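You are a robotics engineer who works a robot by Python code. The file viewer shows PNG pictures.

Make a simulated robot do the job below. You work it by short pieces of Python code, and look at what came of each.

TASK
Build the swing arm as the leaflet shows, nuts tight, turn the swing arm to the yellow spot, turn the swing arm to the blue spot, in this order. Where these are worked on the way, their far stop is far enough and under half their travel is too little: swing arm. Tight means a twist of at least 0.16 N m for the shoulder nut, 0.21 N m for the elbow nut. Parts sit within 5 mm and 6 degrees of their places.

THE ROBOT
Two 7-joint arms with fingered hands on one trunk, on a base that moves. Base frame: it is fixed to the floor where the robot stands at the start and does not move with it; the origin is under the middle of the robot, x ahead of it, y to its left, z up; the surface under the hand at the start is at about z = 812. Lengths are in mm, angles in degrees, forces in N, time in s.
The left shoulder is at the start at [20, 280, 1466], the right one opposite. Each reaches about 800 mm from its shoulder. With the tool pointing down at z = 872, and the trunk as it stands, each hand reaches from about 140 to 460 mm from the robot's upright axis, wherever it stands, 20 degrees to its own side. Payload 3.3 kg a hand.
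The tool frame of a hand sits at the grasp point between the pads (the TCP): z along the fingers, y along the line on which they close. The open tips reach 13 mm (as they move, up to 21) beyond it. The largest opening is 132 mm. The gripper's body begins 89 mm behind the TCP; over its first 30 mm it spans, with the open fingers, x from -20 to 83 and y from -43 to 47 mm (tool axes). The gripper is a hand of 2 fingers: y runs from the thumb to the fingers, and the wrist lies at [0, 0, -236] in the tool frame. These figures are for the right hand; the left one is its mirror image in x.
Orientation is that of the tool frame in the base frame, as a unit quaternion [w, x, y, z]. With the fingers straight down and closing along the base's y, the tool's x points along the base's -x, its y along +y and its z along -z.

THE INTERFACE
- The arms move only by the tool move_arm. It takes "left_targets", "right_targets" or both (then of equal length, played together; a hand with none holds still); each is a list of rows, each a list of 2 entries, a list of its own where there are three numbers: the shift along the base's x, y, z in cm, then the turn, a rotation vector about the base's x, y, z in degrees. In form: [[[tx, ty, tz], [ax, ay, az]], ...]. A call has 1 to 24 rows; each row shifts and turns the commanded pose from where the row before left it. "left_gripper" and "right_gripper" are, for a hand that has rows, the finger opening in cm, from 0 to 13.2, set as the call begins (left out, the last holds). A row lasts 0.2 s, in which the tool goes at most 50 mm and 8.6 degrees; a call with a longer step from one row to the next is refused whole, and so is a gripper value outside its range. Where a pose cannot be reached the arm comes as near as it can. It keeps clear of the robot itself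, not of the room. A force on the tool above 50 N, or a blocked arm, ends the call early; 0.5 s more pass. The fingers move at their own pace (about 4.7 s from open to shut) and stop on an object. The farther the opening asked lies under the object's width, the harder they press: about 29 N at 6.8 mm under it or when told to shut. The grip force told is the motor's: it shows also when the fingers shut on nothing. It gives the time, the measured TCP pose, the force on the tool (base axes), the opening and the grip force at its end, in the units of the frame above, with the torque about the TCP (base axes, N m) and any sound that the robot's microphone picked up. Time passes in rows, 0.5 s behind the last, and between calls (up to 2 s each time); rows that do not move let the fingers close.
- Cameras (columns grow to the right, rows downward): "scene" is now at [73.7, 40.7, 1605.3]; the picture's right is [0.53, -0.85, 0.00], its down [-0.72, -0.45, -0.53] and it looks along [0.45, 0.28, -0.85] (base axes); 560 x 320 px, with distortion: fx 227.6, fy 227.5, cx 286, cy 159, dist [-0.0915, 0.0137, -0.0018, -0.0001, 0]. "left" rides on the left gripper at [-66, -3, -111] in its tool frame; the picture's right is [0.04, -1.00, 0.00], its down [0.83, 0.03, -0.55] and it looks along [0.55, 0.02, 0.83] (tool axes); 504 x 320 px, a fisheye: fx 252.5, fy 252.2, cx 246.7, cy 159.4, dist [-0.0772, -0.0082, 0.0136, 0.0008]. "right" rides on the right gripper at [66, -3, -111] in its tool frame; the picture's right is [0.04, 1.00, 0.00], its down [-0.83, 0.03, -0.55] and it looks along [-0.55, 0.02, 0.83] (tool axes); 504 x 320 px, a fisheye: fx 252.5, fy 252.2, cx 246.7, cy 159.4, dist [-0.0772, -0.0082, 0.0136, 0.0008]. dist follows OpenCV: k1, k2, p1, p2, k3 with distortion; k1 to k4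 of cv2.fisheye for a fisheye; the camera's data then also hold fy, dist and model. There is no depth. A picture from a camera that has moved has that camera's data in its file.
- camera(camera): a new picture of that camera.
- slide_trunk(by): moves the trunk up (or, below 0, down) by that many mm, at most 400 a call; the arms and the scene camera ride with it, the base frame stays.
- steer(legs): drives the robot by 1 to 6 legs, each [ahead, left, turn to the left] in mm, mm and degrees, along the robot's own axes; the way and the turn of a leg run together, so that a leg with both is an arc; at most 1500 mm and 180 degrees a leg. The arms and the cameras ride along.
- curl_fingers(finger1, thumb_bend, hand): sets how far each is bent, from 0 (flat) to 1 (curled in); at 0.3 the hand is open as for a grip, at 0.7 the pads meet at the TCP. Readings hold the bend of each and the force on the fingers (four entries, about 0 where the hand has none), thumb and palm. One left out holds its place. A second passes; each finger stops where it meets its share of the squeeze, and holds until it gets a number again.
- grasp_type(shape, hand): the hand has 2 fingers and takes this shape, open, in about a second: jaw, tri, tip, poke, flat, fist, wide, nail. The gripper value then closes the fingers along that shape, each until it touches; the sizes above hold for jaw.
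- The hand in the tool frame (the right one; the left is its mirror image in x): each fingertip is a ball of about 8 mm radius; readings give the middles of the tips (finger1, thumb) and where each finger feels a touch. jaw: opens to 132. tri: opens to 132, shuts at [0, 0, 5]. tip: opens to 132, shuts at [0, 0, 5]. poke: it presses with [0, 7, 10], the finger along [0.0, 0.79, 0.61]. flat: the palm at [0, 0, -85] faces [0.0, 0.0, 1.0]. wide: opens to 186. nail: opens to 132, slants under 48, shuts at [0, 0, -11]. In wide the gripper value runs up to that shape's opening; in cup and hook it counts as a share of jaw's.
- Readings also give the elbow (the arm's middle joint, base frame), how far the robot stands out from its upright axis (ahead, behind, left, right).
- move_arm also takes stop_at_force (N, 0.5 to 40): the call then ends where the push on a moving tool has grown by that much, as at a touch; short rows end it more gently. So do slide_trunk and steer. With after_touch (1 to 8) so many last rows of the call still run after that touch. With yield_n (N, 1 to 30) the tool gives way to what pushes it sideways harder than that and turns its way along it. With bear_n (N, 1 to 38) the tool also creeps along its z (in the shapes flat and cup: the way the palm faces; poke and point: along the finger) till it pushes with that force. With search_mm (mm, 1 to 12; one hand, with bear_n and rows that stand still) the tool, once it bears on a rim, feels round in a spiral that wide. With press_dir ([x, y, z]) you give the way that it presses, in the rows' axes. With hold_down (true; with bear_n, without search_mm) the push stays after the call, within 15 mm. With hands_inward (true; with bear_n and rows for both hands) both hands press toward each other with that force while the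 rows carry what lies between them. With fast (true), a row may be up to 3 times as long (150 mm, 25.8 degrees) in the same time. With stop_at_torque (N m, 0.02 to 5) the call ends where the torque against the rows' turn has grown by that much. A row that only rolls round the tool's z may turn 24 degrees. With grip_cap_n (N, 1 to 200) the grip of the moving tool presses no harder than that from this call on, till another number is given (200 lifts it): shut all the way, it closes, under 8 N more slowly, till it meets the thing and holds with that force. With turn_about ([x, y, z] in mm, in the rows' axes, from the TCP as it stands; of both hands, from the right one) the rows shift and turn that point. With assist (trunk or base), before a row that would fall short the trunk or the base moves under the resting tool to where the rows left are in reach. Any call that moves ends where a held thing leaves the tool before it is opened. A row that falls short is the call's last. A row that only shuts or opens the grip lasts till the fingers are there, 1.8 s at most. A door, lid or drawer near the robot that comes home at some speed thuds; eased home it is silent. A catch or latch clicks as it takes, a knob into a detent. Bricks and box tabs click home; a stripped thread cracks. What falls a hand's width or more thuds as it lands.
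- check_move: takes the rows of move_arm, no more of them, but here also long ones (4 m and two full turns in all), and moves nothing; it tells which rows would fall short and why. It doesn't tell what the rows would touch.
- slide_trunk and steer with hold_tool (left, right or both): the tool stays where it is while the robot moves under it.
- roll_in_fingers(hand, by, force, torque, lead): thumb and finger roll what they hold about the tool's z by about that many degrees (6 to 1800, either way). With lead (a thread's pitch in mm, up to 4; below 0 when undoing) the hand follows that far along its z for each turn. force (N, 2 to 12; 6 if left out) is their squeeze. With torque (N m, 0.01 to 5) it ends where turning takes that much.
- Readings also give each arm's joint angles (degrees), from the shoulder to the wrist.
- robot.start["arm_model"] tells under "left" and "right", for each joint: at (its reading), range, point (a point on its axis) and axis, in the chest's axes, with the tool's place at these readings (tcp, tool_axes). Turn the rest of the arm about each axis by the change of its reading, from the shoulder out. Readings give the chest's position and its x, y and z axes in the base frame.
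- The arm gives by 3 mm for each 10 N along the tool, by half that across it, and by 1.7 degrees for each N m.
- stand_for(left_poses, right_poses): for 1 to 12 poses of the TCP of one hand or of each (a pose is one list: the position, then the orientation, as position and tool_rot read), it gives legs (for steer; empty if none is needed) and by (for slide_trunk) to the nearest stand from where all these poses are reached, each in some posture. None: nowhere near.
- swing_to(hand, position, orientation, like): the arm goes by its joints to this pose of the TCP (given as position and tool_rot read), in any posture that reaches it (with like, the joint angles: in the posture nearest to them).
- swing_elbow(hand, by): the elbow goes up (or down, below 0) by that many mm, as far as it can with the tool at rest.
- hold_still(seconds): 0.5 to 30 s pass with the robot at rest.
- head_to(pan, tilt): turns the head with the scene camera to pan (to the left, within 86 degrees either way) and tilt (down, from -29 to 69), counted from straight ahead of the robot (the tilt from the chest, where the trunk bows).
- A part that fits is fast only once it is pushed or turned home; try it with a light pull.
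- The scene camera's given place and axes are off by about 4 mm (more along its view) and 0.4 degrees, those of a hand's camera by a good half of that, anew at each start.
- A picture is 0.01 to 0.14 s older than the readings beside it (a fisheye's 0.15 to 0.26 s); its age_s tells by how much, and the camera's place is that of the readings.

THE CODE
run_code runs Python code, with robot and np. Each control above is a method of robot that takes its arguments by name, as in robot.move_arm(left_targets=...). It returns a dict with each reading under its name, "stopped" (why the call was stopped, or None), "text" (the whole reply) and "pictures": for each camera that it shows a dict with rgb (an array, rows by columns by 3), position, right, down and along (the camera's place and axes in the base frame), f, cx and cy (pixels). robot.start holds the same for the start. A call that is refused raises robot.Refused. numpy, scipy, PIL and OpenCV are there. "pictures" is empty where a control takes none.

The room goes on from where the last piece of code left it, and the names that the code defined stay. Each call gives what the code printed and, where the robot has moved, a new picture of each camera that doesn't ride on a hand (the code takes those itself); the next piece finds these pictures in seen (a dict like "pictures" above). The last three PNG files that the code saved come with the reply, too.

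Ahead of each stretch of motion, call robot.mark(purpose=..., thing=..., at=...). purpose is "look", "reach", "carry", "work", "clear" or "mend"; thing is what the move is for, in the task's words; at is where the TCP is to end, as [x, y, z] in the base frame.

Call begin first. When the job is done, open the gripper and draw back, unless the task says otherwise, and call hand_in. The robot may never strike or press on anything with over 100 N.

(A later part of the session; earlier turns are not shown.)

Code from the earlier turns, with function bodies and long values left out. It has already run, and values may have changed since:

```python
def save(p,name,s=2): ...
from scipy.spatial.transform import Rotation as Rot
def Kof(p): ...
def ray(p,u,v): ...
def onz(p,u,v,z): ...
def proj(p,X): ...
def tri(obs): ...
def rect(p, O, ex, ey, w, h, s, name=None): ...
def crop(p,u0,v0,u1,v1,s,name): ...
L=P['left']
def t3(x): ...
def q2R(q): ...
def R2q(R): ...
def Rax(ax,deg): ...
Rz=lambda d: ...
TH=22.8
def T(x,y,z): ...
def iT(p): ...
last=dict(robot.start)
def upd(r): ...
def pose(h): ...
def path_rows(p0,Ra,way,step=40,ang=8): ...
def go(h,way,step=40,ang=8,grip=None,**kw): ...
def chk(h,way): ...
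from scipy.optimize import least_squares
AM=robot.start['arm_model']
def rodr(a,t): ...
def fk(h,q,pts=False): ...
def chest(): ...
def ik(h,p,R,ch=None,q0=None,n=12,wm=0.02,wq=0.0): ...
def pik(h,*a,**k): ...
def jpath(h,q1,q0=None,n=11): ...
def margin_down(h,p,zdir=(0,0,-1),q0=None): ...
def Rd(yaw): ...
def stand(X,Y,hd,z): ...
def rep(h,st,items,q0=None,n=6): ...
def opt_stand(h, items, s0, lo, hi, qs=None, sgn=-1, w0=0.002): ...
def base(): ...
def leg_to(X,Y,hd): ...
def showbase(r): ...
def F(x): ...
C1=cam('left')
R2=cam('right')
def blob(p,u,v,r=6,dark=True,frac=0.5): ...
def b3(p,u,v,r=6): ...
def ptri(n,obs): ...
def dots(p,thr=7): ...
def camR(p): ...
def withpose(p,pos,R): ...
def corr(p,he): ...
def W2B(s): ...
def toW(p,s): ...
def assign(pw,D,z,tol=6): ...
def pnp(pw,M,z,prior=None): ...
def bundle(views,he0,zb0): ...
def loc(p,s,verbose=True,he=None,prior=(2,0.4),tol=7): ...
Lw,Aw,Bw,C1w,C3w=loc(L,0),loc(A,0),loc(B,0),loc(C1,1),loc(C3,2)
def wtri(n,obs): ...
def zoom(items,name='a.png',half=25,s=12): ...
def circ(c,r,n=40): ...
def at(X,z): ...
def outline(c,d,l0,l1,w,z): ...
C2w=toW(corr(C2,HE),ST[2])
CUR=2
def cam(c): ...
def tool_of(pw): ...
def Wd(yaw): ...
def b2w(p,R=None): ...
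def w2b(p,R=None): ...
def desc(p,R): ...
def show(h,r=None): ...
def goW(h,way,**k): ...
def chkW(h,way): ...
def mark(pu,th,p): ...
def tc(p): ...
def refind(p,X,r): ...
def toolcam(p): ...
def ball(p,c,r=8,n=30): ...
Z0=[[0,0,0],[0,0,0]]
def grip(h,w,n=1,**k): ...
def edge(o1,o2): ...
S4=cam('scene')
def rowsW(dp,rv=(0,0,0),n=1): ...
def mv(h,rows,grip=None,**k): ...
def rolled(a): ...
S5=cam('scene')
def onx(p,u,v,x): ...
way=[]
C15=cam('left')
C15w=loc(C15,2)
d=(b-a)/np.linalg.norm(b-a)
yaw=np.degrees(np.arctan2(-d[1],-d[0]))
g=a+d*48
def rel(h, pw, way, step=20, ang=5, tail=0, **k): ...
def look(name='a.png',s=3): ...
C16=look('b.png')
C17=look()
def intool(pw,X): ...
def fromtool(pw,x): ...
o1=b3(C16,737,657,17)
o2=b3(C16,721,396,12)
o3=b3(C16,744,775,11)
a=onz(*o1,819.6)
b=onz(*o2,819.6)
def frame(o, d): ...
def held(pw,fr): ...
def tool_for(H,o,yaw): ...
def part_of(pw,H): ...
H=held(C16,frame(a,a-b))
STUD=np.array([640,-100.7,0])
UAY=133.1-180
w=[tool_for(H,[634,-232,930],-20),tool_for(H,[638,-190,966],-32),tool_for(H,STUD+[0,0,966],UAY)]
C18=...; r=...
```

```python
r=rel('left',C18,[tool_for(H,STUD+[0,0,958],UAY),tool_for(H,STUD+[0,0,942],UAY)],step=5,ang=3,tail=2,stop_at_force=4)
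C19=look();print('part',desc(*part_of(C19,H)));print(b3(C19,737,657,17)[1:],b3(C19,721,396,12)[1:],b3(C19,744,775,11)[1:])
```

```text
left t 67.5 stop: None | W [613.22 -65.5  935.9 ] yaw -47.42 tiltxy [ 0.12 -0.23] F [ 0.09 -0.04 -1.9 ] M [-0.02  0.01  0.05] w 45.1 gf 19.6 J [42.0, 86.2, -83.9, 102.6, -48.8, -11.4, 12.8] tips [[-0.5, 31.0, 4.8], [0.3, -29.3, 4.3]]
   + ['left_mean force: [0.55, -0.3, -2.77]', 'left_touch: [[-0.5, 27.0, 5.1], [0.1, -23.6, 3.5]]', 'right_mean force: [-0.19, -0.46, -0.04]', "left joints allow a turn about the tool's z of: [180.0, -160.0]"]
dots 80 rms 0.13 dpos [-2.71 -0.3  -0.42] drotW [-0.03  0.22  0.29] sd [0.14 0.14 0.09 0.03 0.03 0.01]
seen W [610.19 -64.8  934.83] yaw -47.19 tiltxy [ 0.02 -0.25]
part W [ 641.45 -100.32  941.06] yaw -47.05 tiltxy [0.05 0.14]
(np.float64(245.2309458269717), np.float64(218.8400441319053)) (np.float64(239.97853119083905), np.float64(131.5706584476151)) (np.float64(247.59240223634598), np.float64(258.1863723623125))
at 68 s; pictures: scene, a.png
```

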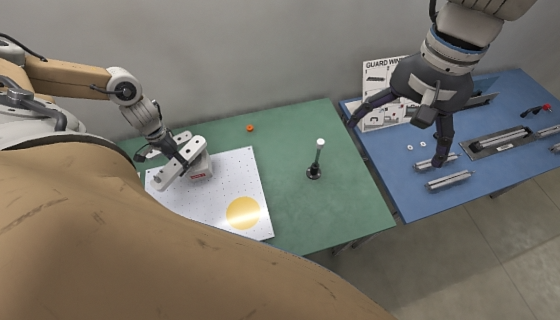

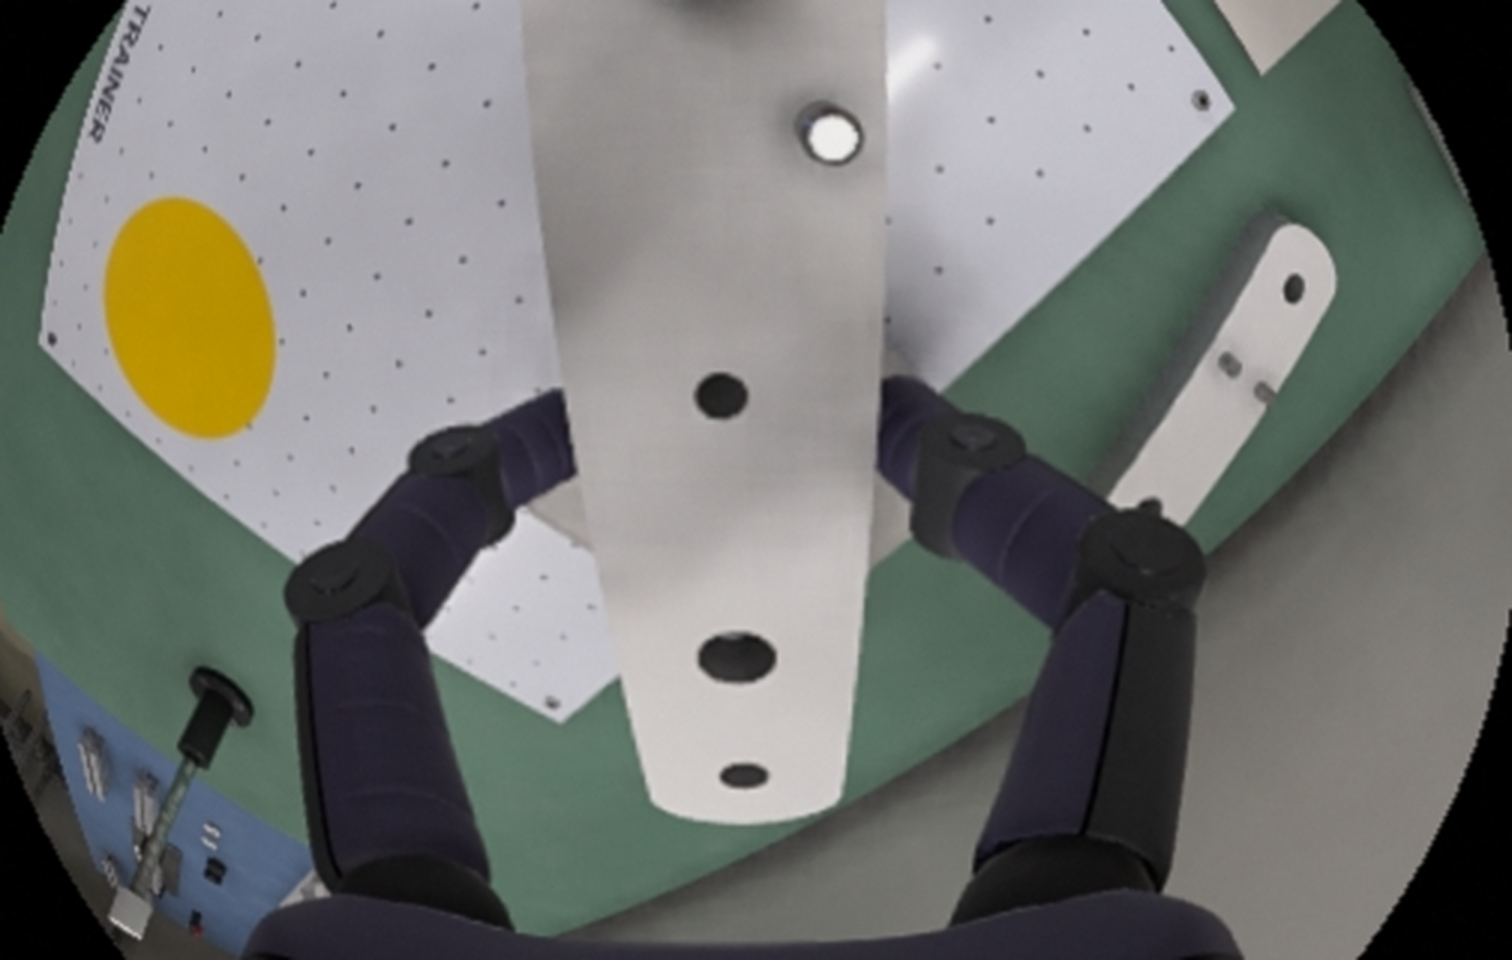

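```python
r=rel('left',C19,[tool_for(H,STUD+[0.1,0,940],UAY),tool_for(H,STUD+[0.1,0,932],UAY)],step=2,ang=3,tail=2,stop_at_force=3)
C20=look();print('part',desc(*part_of(C20,H)));print(b3(C20,737,657,17)[1:],b3(C20,721,396,12)[1:],b3(C20,744,775,11)[1:])
```

```text
left t 69.1 stop: None | W [612.17 -64.39 925.3 ] yaw -47.19 tiltxy [0.29 0.21] F [ 0.12 -0.49 -2.3 ] M [ 0.02 -0.02  0.02] w 45.1 gf 19.7 J [41.1, 84.6, -84.4, 101.3, -47.9, -12.3, 12.8] tips [[-0.5, 31.0, 4.8], [0.3, -29.3, 4.3]]
   + ['left_mean force: [0.5, -0.56, -2.47]', 'left_touch: [[0.7, 27.3, 5.0], [0.2, -22.0, 4.5]]', 'right_mean force: [-0.13, -0.48, 0.17]', "left joints allow a turn about the tool's z of: [180.0, -160.0]"]
dots 87 rms 0.10 dpos [-3.33 -0.66 -0.47] drotW [-0.01  0.18  0.26] sd [0.12 0.11 0.08 0.03 0.02 0.01]
seen W [608.8  -65.38 924.84] yaw -47.14 tiltxy [0.15 0.23]
part W [ 640.07 -100.93  930.84] yaw -47.00 tiltxy [-0.07 -0.34]
(np.float64(245.16425954198473), np.float64(219.0754961832061)) (np.float64(239.99485196880147), np.float64(131.36701256758337)) (np.float64(247.6072920194153), np.float64(258.98151110695926))
at 69 s; pictures: scene, a.png
```

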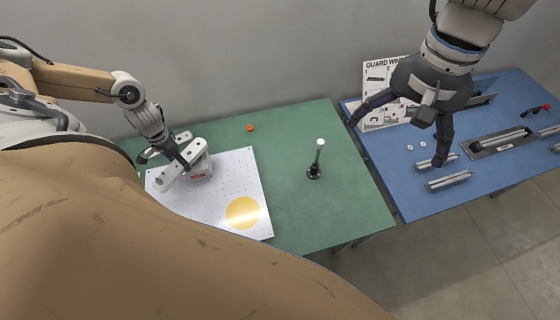

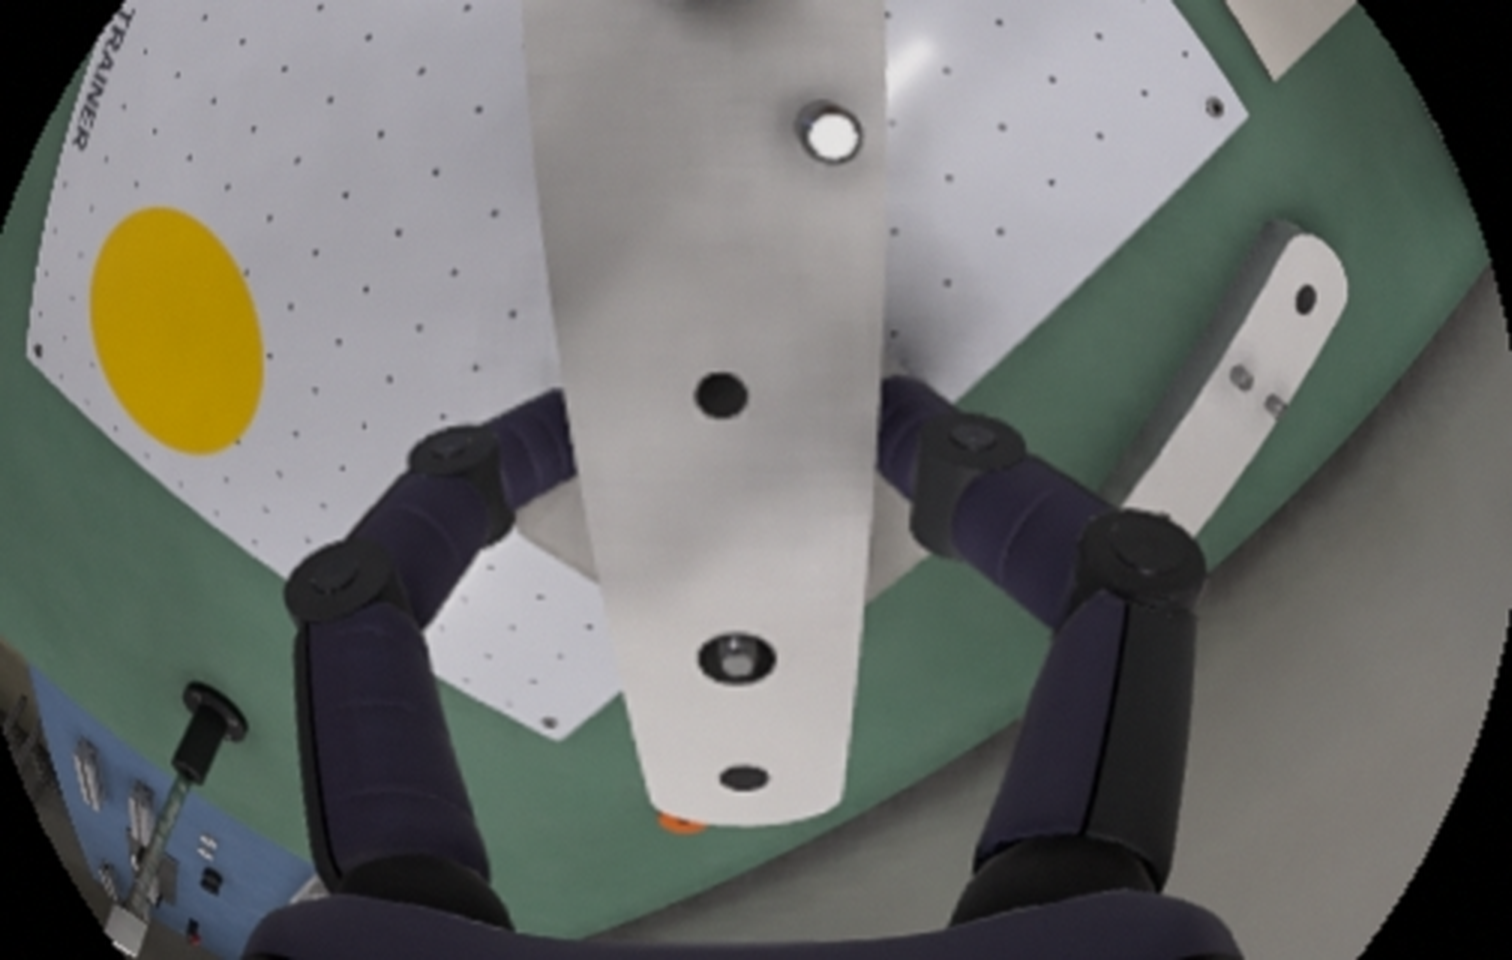

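```python
r=mv('left',rowsW([0,0,-15],n=7),stop_at_force=7)
C21=look();print('part',desc(*part_of(C21,H)));print(b3(C21,721,396,12)[1:],b3(C21,744,775,11)[1:])
```

```text
left t 70.8 stop: None | W [611.49 -65.73 912.4 ] yaw -47.30 tiltxy [0.13 0.19] F [ 0.28 -0.12  0.  ] M [-0.01  0.06  0.02] w 45.1 gf 20.1 J [39.8, 82.9, -85.1, 98.9, -45.9, -12.2, 11.9] tips [[-0.5, 31.0, 4.8], [0.3, -29.3, 4.3]]
   + ['left_touch: [[0.1, 25.8, 4.8], [-0.2, -24.4, 3.8]]', "left joints allow a turn about the tool's z of: [180.0, -160.0]"]
dots 84 rms 0.11 dpos [-3.5   1.61  0.19] drotW [-0.03 -0.05  0.32] sd [0.11 0.11 0.08 0.03 0.02 0.01]
seen W [608.52 -65.76 913.53] yaw -47.05 tiltxy [0.22 0.15]
part W [ 639.84 -101.26  919.62] yaw -46.91 tiltxy [-0.15 -0.27]
(np.float64(240.10222900439433), np.float64(130.87142116880946)) (np.float64(248.05737603721974), np.float64(262.10327036914305))
at 71 s; pictures: scene, a.png
```

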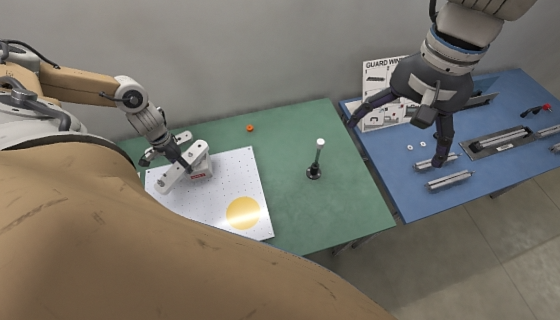

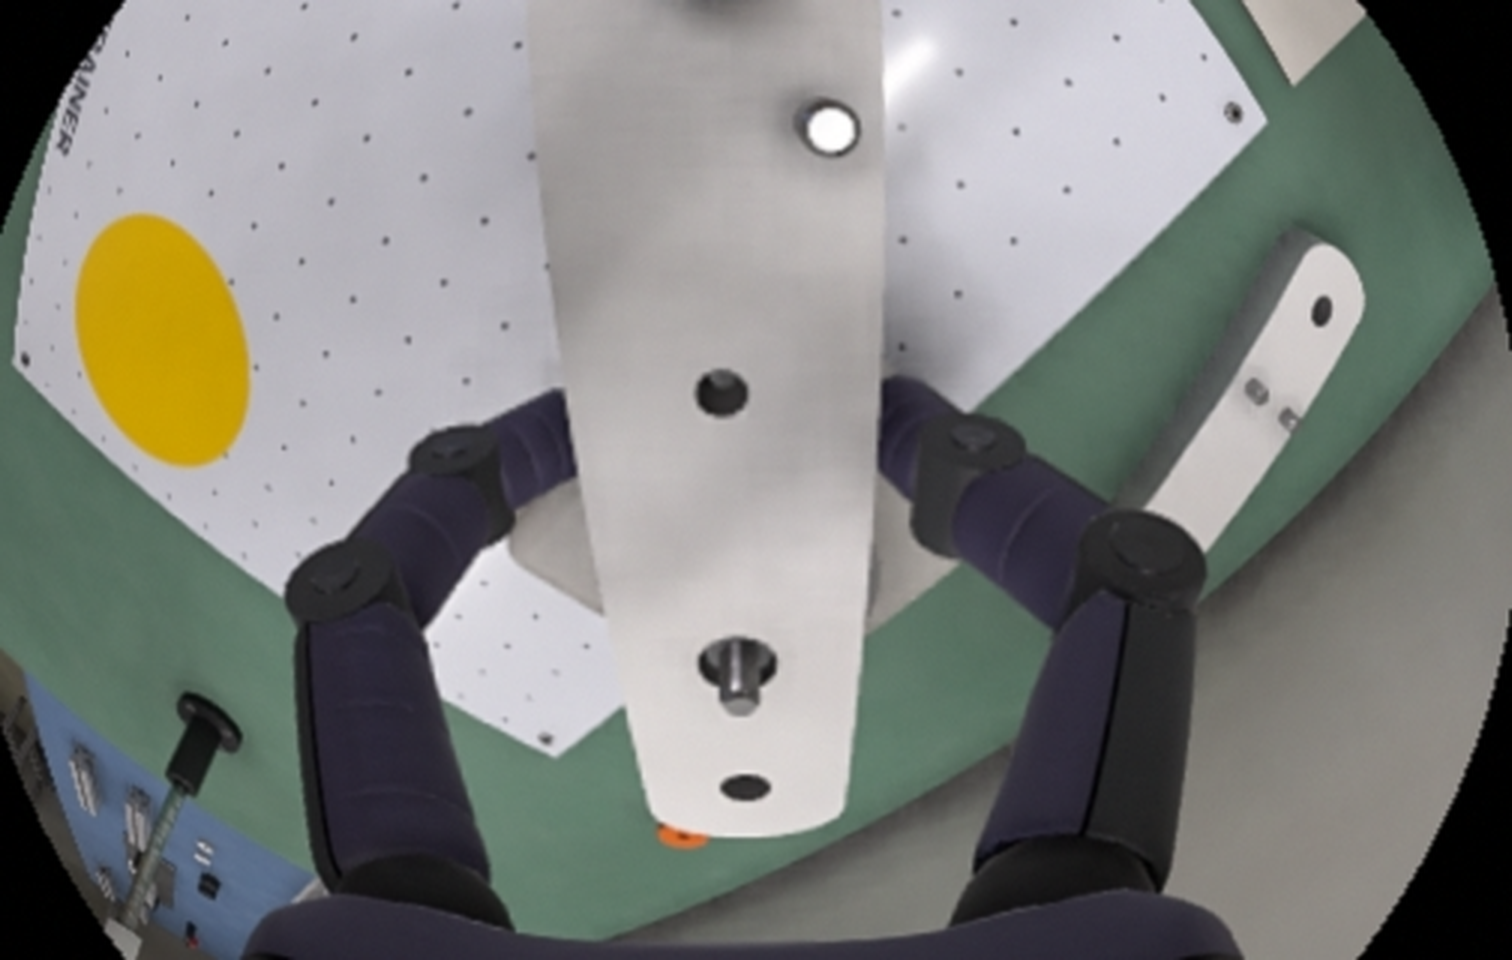

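```python
mark('work','upper arm',[608.5,-65.7,912])
r=mv('left',rowsW([0,0,-5],n=5),stop_at_force=10)
C22=look();print('part',desc(*part_of(C22,H)));print(b3(C22,721,396,12)[1:],b3(C22,744,775,11)[1:])
for z in (918,919,920): print(z,onz(*b3(C22,721,396,12),z),onz(*b3(C22,744,775,11),z))
```

```text
left t 72.3 stop: stopped in row 5 (left hand): the force on the tool changed by as much as was asked; the commanded pose now lies on the row's line, as far along as the tool got | W [611.75 -65.63 912.3 ] yaw -47.30 tiltxy [0.13 0.19] F [-1.25 -0.88  1.2 ] M [-0.05  0.02  0.01] w 45.0 gf 19.9 J [39.7, 82.8, -85.0, 98.6, -45.8, -12.0, 11.7] tips [[-0.5, 31.0, 4.8], [0.3, -29.3, 4.3]]
   + ['left_touch: [[-0.3, 26.5, 4.9], [-0.1, -23.2, 3.9]]', "left joints allow a turn about the tool's z of: [180.0, -160.0]", "stopped in row 5 (left hand): the force on the tool changed by as much as was asked; the commanded pose now lies on the row's line, as far along as the tool got"]
dots 85 rms 0.11 dpos [-2.95  1.83 -0.96] drotW [-0.03  0.15  0.25] sd [0.11 0.11 0.08 0.03 0.02 0.01]
seen W [608.77 -65.53 912.06] yaw -47.14 tiltxy [0.02 0.13]
part W [ 640.05 -101.07  918.05] yaw -47.01 tiltxy [ 0.05 -0.24]
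(np.float64(239.9281118156149), np.float64(131.9030569729472)) (np.float64(247.7328013708079), np.float64(258.9072889514917))
918 [599.31 -57.38 918.  ] [ 671.58 -134.89  918.  ]
919 [598.99 -56.97 919.  ] [ 670.58 -133.74  919.  ]
920 [598.67 -56.56 920.  ] [ 669.58 -132.6   920.  ]
at 72 s; pictures: scene, a.png
```

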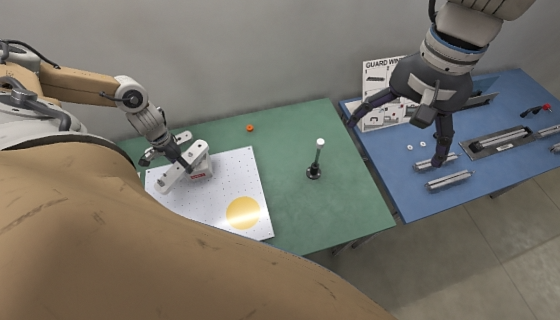

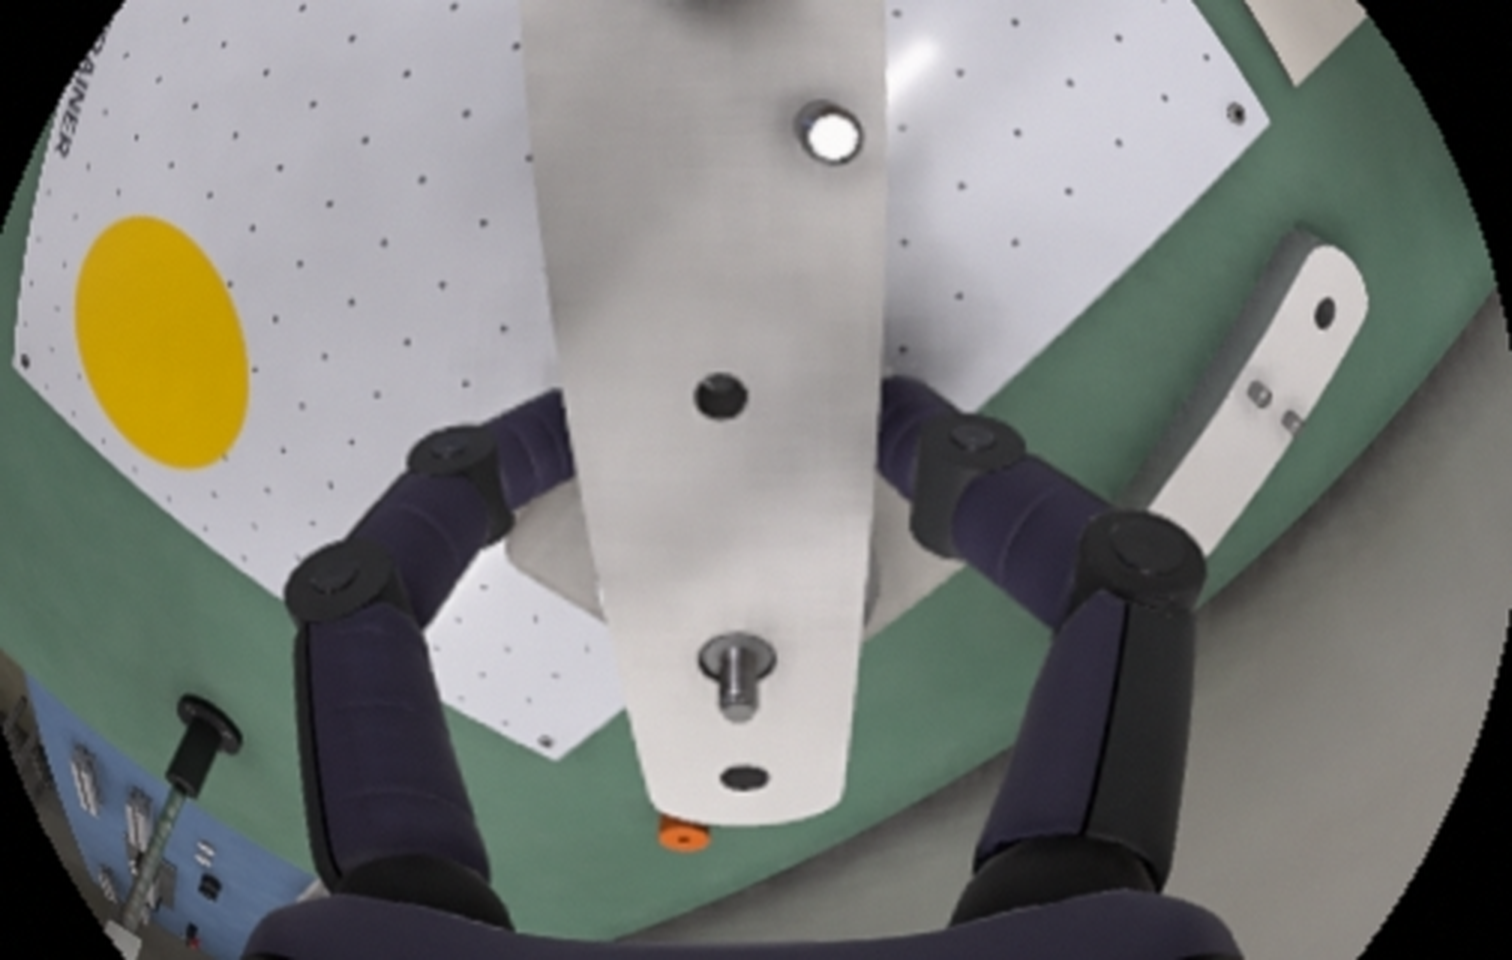

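```python
print('blue',[onz(C1w,t3(u),t3(v),z) for u,v,z in ((1314,457,800),(1321,447,800),(1319,472,814),(1324,480,814))])
print('head',[onz(C1w,t3(u),t3(v),800) for u,v in ((1193,383),(1245,380))])
print('edge',[onz(C22,t3(u),t3(v),800) for u,v in ((1490,268),(1210,612),(900,835))],onz(Lw,t3(526),t3(466),800),onz(Lw,t3(355),t3(198),800),onz(Lw,t3(1160),t3(212),800))
wtri('leaf tr',[(Aw,t3(231),t3(850)),(Bw,t3(484),t3(863)),(C1w,t3(1316),t3(769))]);wtri('leaf tl',[(Aw,t3(1243),t3(838)),(Lw,t3(57),t3(109))]);wtri('leaf bl',[(Aw,t3(1206),t3(132)),(Lw,t3(365),t3(194))])
print('foot rear',onz(C1w,t3(1109),t3(314),804),onz(C1w,t3(1228),t3(318),804))
print('floor/wall',onz(Lw,t3(50),t3(378),0),onz(Lw,t3(215),t3(160),0),onz(Aw,t3(1230),t3(142),0),onz(Aw,t3(1480),t3(218),0))
crop(C1,380,100,470,200,10,'a.png')
```

```text
blue [array([850.42, 419.2 , 800.  ]), array([835.96, 418.3 , 800.  ]), array([852.78, 420.01, 814.  ]), array([865.96, 437.99, 814.  ])]
head [array([761.54, 226.61, 800.  ]), array([756.59, 273.  , 800.  ])]
edge [array([873.13, 228.4 , 800.  ]), array([898.34, -32.27, 800.  ]), array([ 913.37, -263.76,  800.  ])] [249.73 574.97 800.  ] [527.28 573.44 800.  ] [249.97  -2.2  800.  ]
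leaf tr [ 659.66  137.54 1066.56] [0.4, 0.4, 0.6]
leaf tl [ 669.89  553.7  1066.97] [1.6, 1.6]
leaf bl [523.81 561.44 805.86] [1.0, 1.0]
foot rear [701.37 136.09 804.  ] [697.4  223.47 804.  ]
floor/wall [ 896.52 2377.19    0.  ] [ 896.92 1308.82    0.  ] [ 910.43 1262.59    0.  ] [ 877.47 2267.83    0.  ]
at 72 s; pictures: a.png
```

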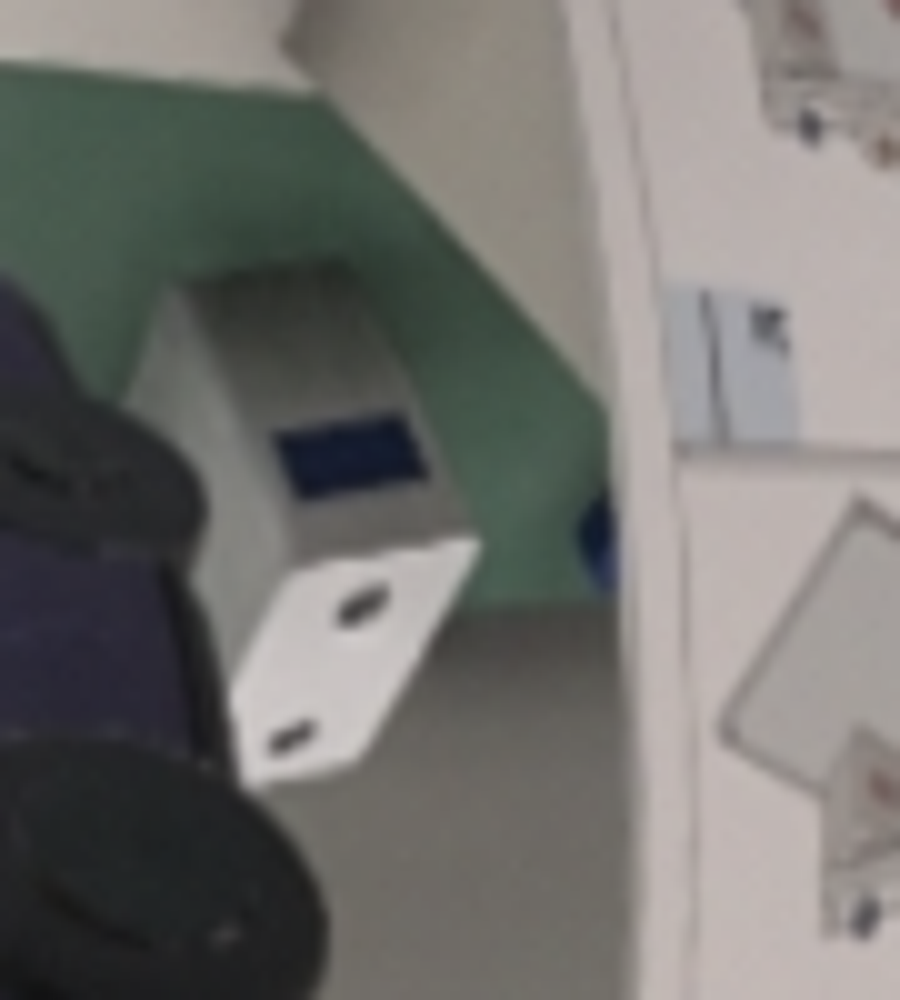

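```python
for z in (80,130,180):
    print(z,[onz(L,270+u/5,50+v/5,z)[:2].round() for u,v in [(72,300),(82,295),(88,350),(120,395),(195,402)]])
def segdist(a0,a1,b0,b1):
    t=np.linspace(0,1,21)[:,None]; Pp=a0+(a1-a0)*t; d=b1-b0; s=np.clip((Pp-b0)@d/(d@d),0,1)[:,None]; return np.linalg.norm(Pp-(b0+s*d),axis=1).min()
LT0,LT1=np.array([659.7,137.5,1067]),np.array([670,554,1067.])
RT=Rz(TH)
def armW(h,q,st):
    cp,cR=stand(*st); a,B,J=fk(h,q,1); return RT.T@(cp+cR@a),RT.T@cR@B,(cp+J@cR.T)@RT
def leafclear(a,J): 
    pts=[J[1],J[3],J[4],J[5],a+(J[5]-a)*0.35]; return np.array([segdist(pts[i],pts[i+1],LT0,LT1) for i in range(4)])
def boxd(p,hx,hy,r): q=np.abs(p[:2])-[hx-r,hy-r]; return np.linalg.norm(np.maximum(q,0))+min(max(q),0)-r
def baseclear(st):
    R=Rz(st[2]); c=np.array([st[0],st[1],0]); legs=[boxd(R.T@(np.array([285,y,0])-c),280,260,50) for y in (487,527,-634,-674)]
    a=np.radians(st[2]); col=250-st[0]-(85*(abs(np.cos(a))+abs(np.sin(a)))+15)
    return min(legs),col
def opt2(items,s0,qs,lo=(-100,-330,-100,1130),hi=(160,400,60,1470),w0=0.002,h='left',leaf=85):
    rg=AM['left']['rg']; mid=rg.mean(1); hw=(rg[:,1]-rg[:,0])/2; n=len(items); s0=np.array(s0,float)
    def f(v):
        st=v[:4]; lc,cc=baseclear(st); e=[w0*(st-s0)*[1,1,5,1],[max(0,45-lc),max(0,22-cc)]]
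        for i,(nm,p,R) in enumerate(items):
            q=v[4+7*i:11+7*i]; a,B,J=armW(h,q,st)
            e+=[a-p,np.degrees(Rot.from_matrix(B@R.T).as_rotvec())*3,4*np.exp(-(hw-np.abs(q-mid))/12),0.2*np.maximum(0,leaf-leafclear(a,J)),0.2*np.maximum(0,J[3:5,0]-[780,842])]
        return np.concatenate(e)
    v0=np.concatenate([np.clip(s0,np.array(lo)+1e-4,np.array(hi)-1e-4)]+[np.array(q,float) for q in qs])
    r=least_squares(f,v0,bounds=(np.concatenate([lo]+[rg[:,0]]*n),np.concatenate([hi]+[rg[:,1]]*n)),max_nfev=300,x_scale=np.concatenate([[5,5,1,5],np.ones(7*n)]))
    print('stand',r.x[:4].round(),'cost %.2f'%r.cost,np.round(baseclear(r.x[:4])))
    for i,(nm,p,R) in enumerate(items):
        q=r.x[4+7*i:11+7*i]; a,B,J=armW(h,q,r.x[:4]); print(' ',nm,q.round(),'err %.1f'%np.linalg.norm(a-p),'m %.0f'%np.min(hw-np.abs(q-mid)),'elbow',J[3].round(),'j5',J[4].round(),'leaf',leafclear(a,J).round())
    return r.x
for tilt in (0,6):
    Rn=Rax([0,1,0],-tilt)@Wd(0)
    for q in ([20,70,-50,40,-50,-50,10],[90,60,-140,40,-50,-20,10],[-20,80,0,40,-50,-50,0]):
        x=opt2([('nut',np.array([840,432,813]),Rn)],(100,200,-60,1250),[q])
```

```text
80 [array([-177.,  244.]), array([-171.,  233.]), array([-237.,  224.]), array([-294.,  186.]), array([-305.,   97.])]
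130 [array([-156.,  251.]), array([-151.,  241.]), array([-214.,  233.]), array([-269.,  195.]), array([-279.,  110.])]
180 [array([-135.,  258.]), array([-130.,  248.]), array([-191.,  241.]), array([-243.,  205.]), array([-253.,  124.])]
stand [ 101.  153.  -66. 1197.] cost 0.02 [45. 22.]
  nut [-13.  96. -65.  47. -18.  48.  55.] err 0.0 m 45 elbow [ 632.  360. 1201.] j5 [ 797.  401. 1097.] leaf [138.  95. 134. 174.]
stand [ 101.  150.  -66. 1199.] cost 0.02 [45. 22.]
  nut [-10.  96. -70.  46. -15.  49.  56.] err 0.0 m 44 elbow [ 632.  357. 1201.] j5 [ 796.  403. 1096.] leaf [138.  95. 133. 174.]
stand [ 101.  153.  -66. 1197.] cost 0.02 [45. 22.]
  nut [-13.  96. -65.  47. -18.  48.  55.] err 0.0 m 45 elbow [ 632.  360. 1201.] j5 [ 797.  401. 1097.] leaf [138.  95. 134. 174.]
stand [  99.  173.  -64. 1236.] cost 0.01 [45. 22.]
  nut [ -2.  93. -62.  53. -27.  31.  48.] err 0.0 m 51 elbow [ 623.  398. 1226.] j5 [ 782.  408. 1106.] leaf [165. 101. 122. 150.]
stand [  99.  174.  -64. 1244.] cost 0.01 [45. 22.]
  nut [ 30.  90. -91.  50. -31.  30.  44.] err 0.0 m 48 elbow [ 622.  399. 1223.] j5 [ 784.  407. 1106.] leaf [162. 101. 124. 150.]
stand [  99.  173.  -64. 1236.] cost 0.01 [45. 22.]
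  nut [ -2.  93. -62.  53. -27.  31.  48.] err 0.0 m 51 elbow [ 623.  398. 1226.] j5 [ 782.  408. 1106.] leaf [165. 101. 122. 150.]
at 72 s; pictures: none, as the robot has not moved
```

```python
def jaxes(h,q):
    m=AM[h]; R=np.eye(3); out=[]
    for i in range(7): out.append(R@m['A'][i]); R=R@rodr(m['A'][i],np.radians(q[i]-m['at'][i]))
    return np.array(out)
def ring(c,ax,r,n=40):
    a=np.cross(ax,[.3,.2,.9]);a/=np.linalg.norm(a);b=np.cross(ax,a);t=np.linspace(0,2*np.pi,n);return c+r*(np.outer(np.cos(t),a)+np.outer(np.sin(t),b))
def armcurves(q,cp,cR):
    a,B,J=fk('left',q,1);J=cp+J@cR.T;Ax=jaxes('left',q)@cR.T
    return [ring(J[5]+s*38*Ax[5],Ax[5],38) for s in (1,-1)]+[ring(J[4]+s*38*Ax[4],Ax[4],38) for s in (1,-1)]+[ring(J[3]+s*45*Ax[3],Ax[3],48) for s in (1,-1)]
cp,cR=chest()
cs=armcurves([34,49.5,-45.9,89.9,-63.9,-47.1,33.7],np.array([186.3,-219.3,1465.1]),cR)
cs2=armcurves([58.4,30.1,-81.6,69.5,-71.8,-22.5,70.8],cp,cR)
cs3=armcurves([29.8,44.8,-76.8,71.4,-11.1,-2.3,50.2],cp,cR)
S6=cam('scene');cs4=armcurves(last['left_joint angles'],cp,cR)
zoom([(R2,450,125,cs),(S4,235,90,cs2)],'a.png',half=75,s=6);zoom([(S5,180,140,cs3),(S6,100,85,cs4)],'b.png',half=75,s=6)
print([onz(p,t3(u),t3(v),800).round(1) for p,u,v in ((C17,720,905),(C15w,720,942),(C3w,700,818),(C1w,700,513),(C1w,1300,483),(C2w,900,372),(Bw,430,514),(Aw,100,550))])
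```

```text
[array([ 889.7, -309.8,  800. ]), array([ 893.6, -406.7,  800. ]), array([ 890. , -411.8,  800. ]), array([ 894. , -100.6,  800. ]), array([890.7, 429.1, 800. ]), array([ 897.5, -325.4,  800. ]), array([887.8, -27.2, 800. ]), array([ 886.1, -365.1,  800. ])]
at 72 s; pictures: a.png, b.png
```

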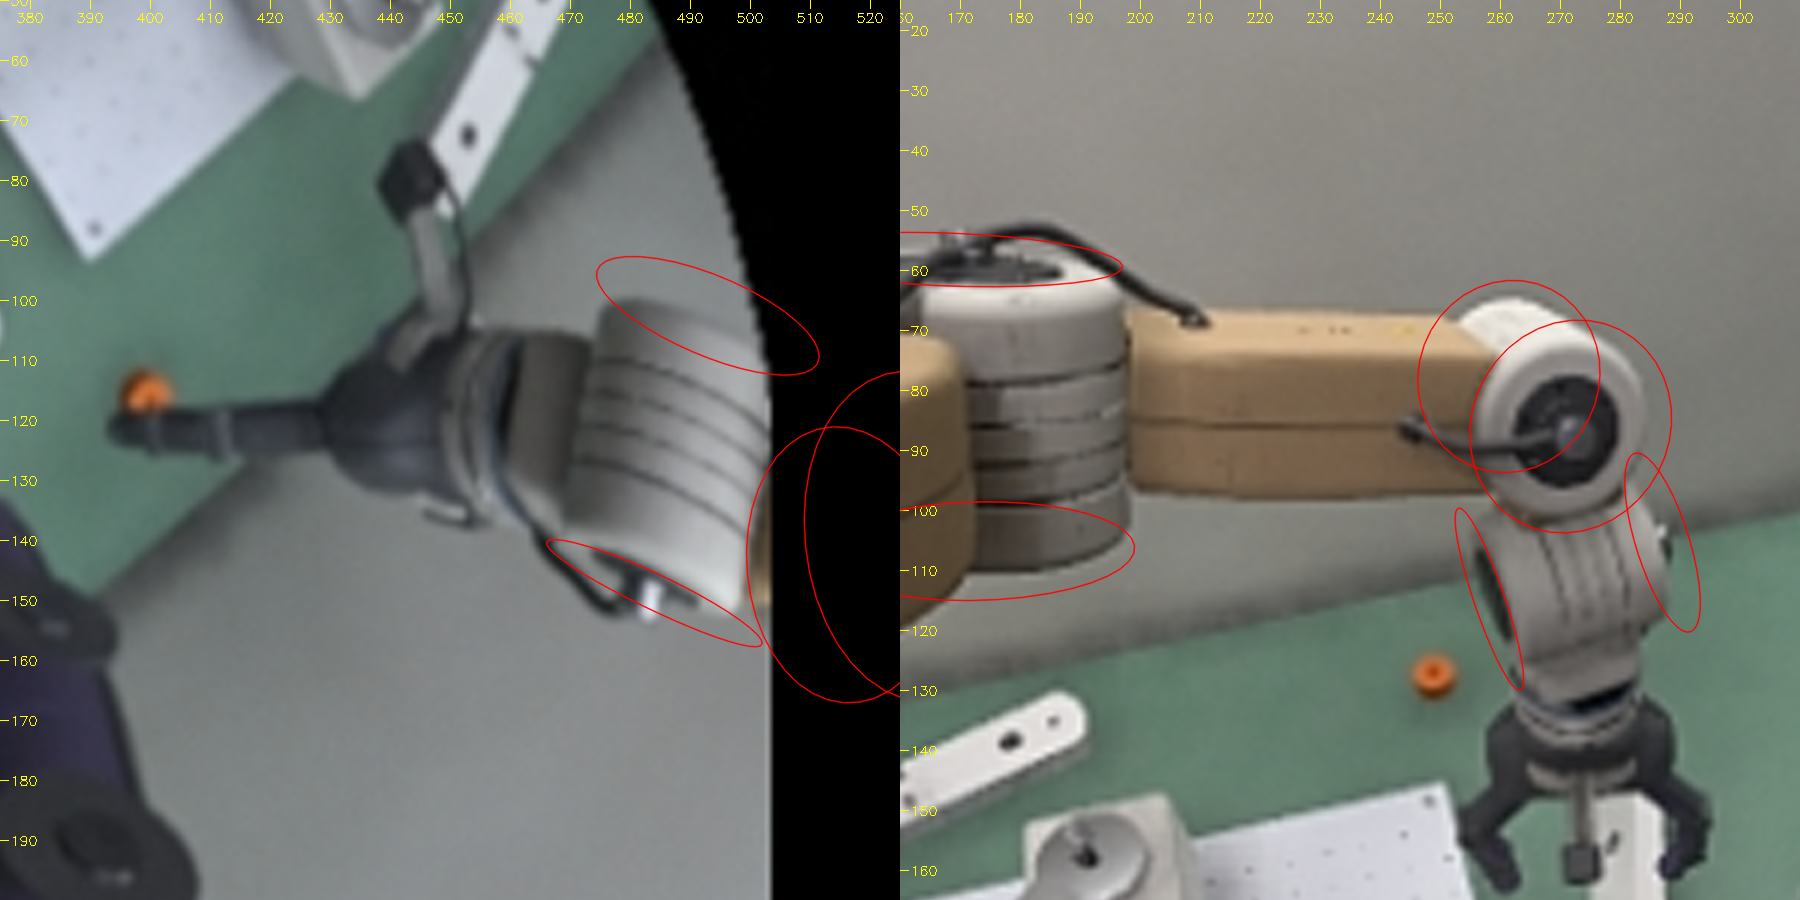

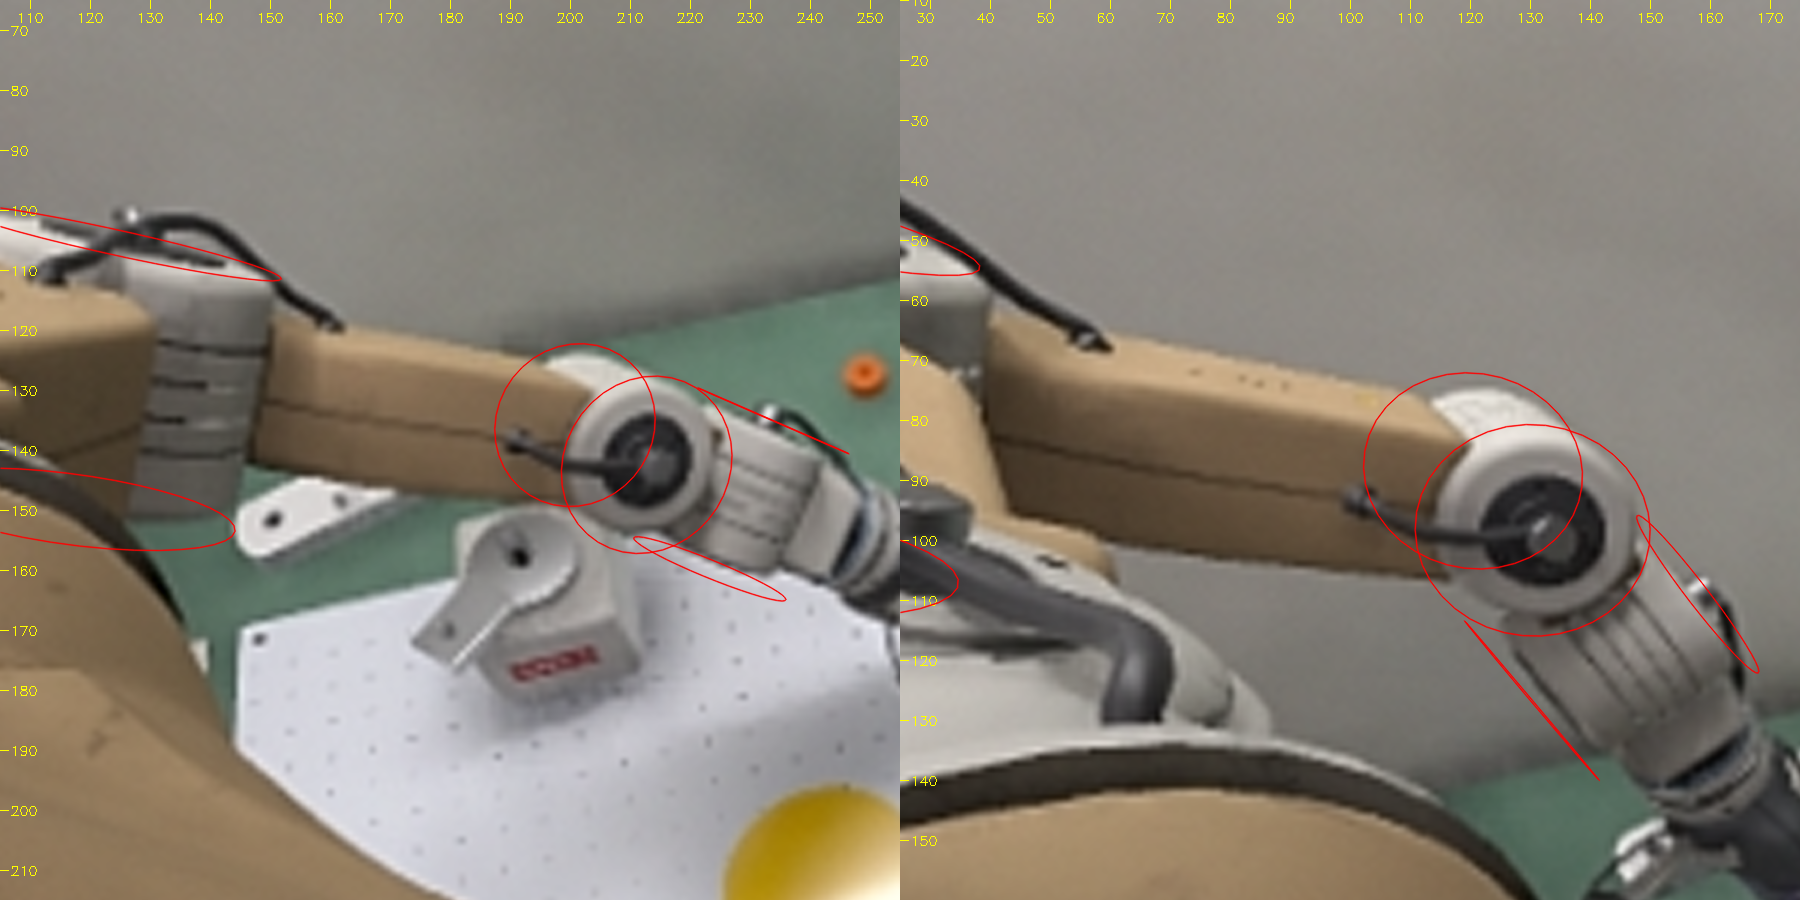

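```python
w=[([608,-63,975],Wd(-45)),([600,-10,1090],Wd(-25)),([615,60,1135],Wd(-10)),([650,170,1140],Wd(10))]
r=chkW('left',w)
```

```text
every row is in reach
left fingertips at the last pose, as now bent (base frame): [[548.0, 379.0, 1134.0], [515.0, 429.0, 1136.0]]
at 72 s; pictures: scene
```

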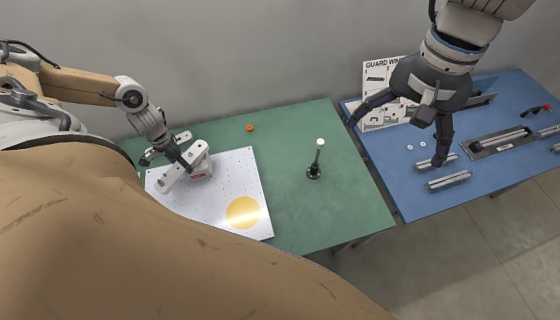

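```python
mark('clear','upper arm',[608,-63,975])
r=mv('left',[Z0],grip=6.2)
r=upd(robot.grasp_type(shape='tip',hand='left'));show('left',r)
r=goW('left',w[:1],step=25)
D1=look('b.png')
mark('reach','shoulder nut',[840,432,814])
r=goW('left',w[1:],step=32,ang=6,grip=6.0)
D2=look()
```

```text
left t 73.8 stop: None | W [611.89 -65.8  912.1 ] yaw -47.30 tiltxy [0.29 0.21] F [ 0.91 -0.17 -0.3 ] M [-0.04 -0.02 -0.01] w 62.9 gf 0.0 J [39.7, 82.8, -84.9, 98.8, -45.9, -12.3, 11.8] tips [[-0.5, 40.1, 4.6], [-0.2, -39.8, 3.1]]
   + ['left_mean force: [-0.56, -0.5, 0.11]', 'right_mean force: [0.04, -0.09, 0.27]', "left joints allow a turn about the tool's z of: [180.0, -160.0]"]
left t 74.7 stop: None | W [611.8  -65.76 912.  ] yaw -47.30 tiltxy [0.29 0.21] F [-0.88 -0.28 -0.6 ] M [ 0.02  0.01 -0.04] w 126.2 gf 0.0 J [39.7, 82.8, -84.9, 98.8, -45.9, -12.3, 11.8] tips [[0.6, 73.4, 5.0], [-0.3, -74.4, 5.8]]
left t 75.7 stop: None | W [607.4  -61.05 974.7 ] yaw -44.85 tiltxy [ 0.35 -0.1 ] F [0.17 0.14 0.3 ] M [0.03 0.01 0.  ] w 131.4 gf 0.0 J [43.8, 91.8, -80.0, 110.3, -54.7, -11.0, 18.6] tips [[0.6, 73.4, 5.0], [0.0, -75.0, 5.1]]
   + ["left joints allow a turn about the tool's z of: [190.0, -150.0]"]
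dots 99 rms 0.11 dpos [-3.29  1.   -3.36] drotW [ 0.17 -0.02 -0.01] sd [0.15 0.16 0.09 0.03 0.03 0.01]
seen W [603.31 -61.71 971.44] yaw -44.92 tiltxy [ 0.34 -0.15]
left t 78.5 stop: None | W [ 653.13  167.72 1140.6 ] yaw 10.07 tiltxy [-0.37 -0.19] F [-0.59  0.14 -0.4 ] M [-0.04  0.02  0.02] w 60.2 gf 0.1 J [44.3, 120.6, -74.6, 82.5, -67.0, 24.7, 28.5] tips [[0.0, 38.3, 6.5], [-0.7, -38.5, 5.3]]
   + ["left joints allow a turn about the tool's z of: [270.0, -150.0]"]
dots 42 rms 0.10 dpos [-1.62  2.49 -0.45] drotW [-0.19  0.45  0.33] sd [0.69 1.21 0.91 0.16 0.09 0.06]
seen W [ 649.33  170.33 1140.46] yaw 10.27 tiltxy [-0.74 -0.32]
at 79 s; pictures: scene, b.png, a.png
```

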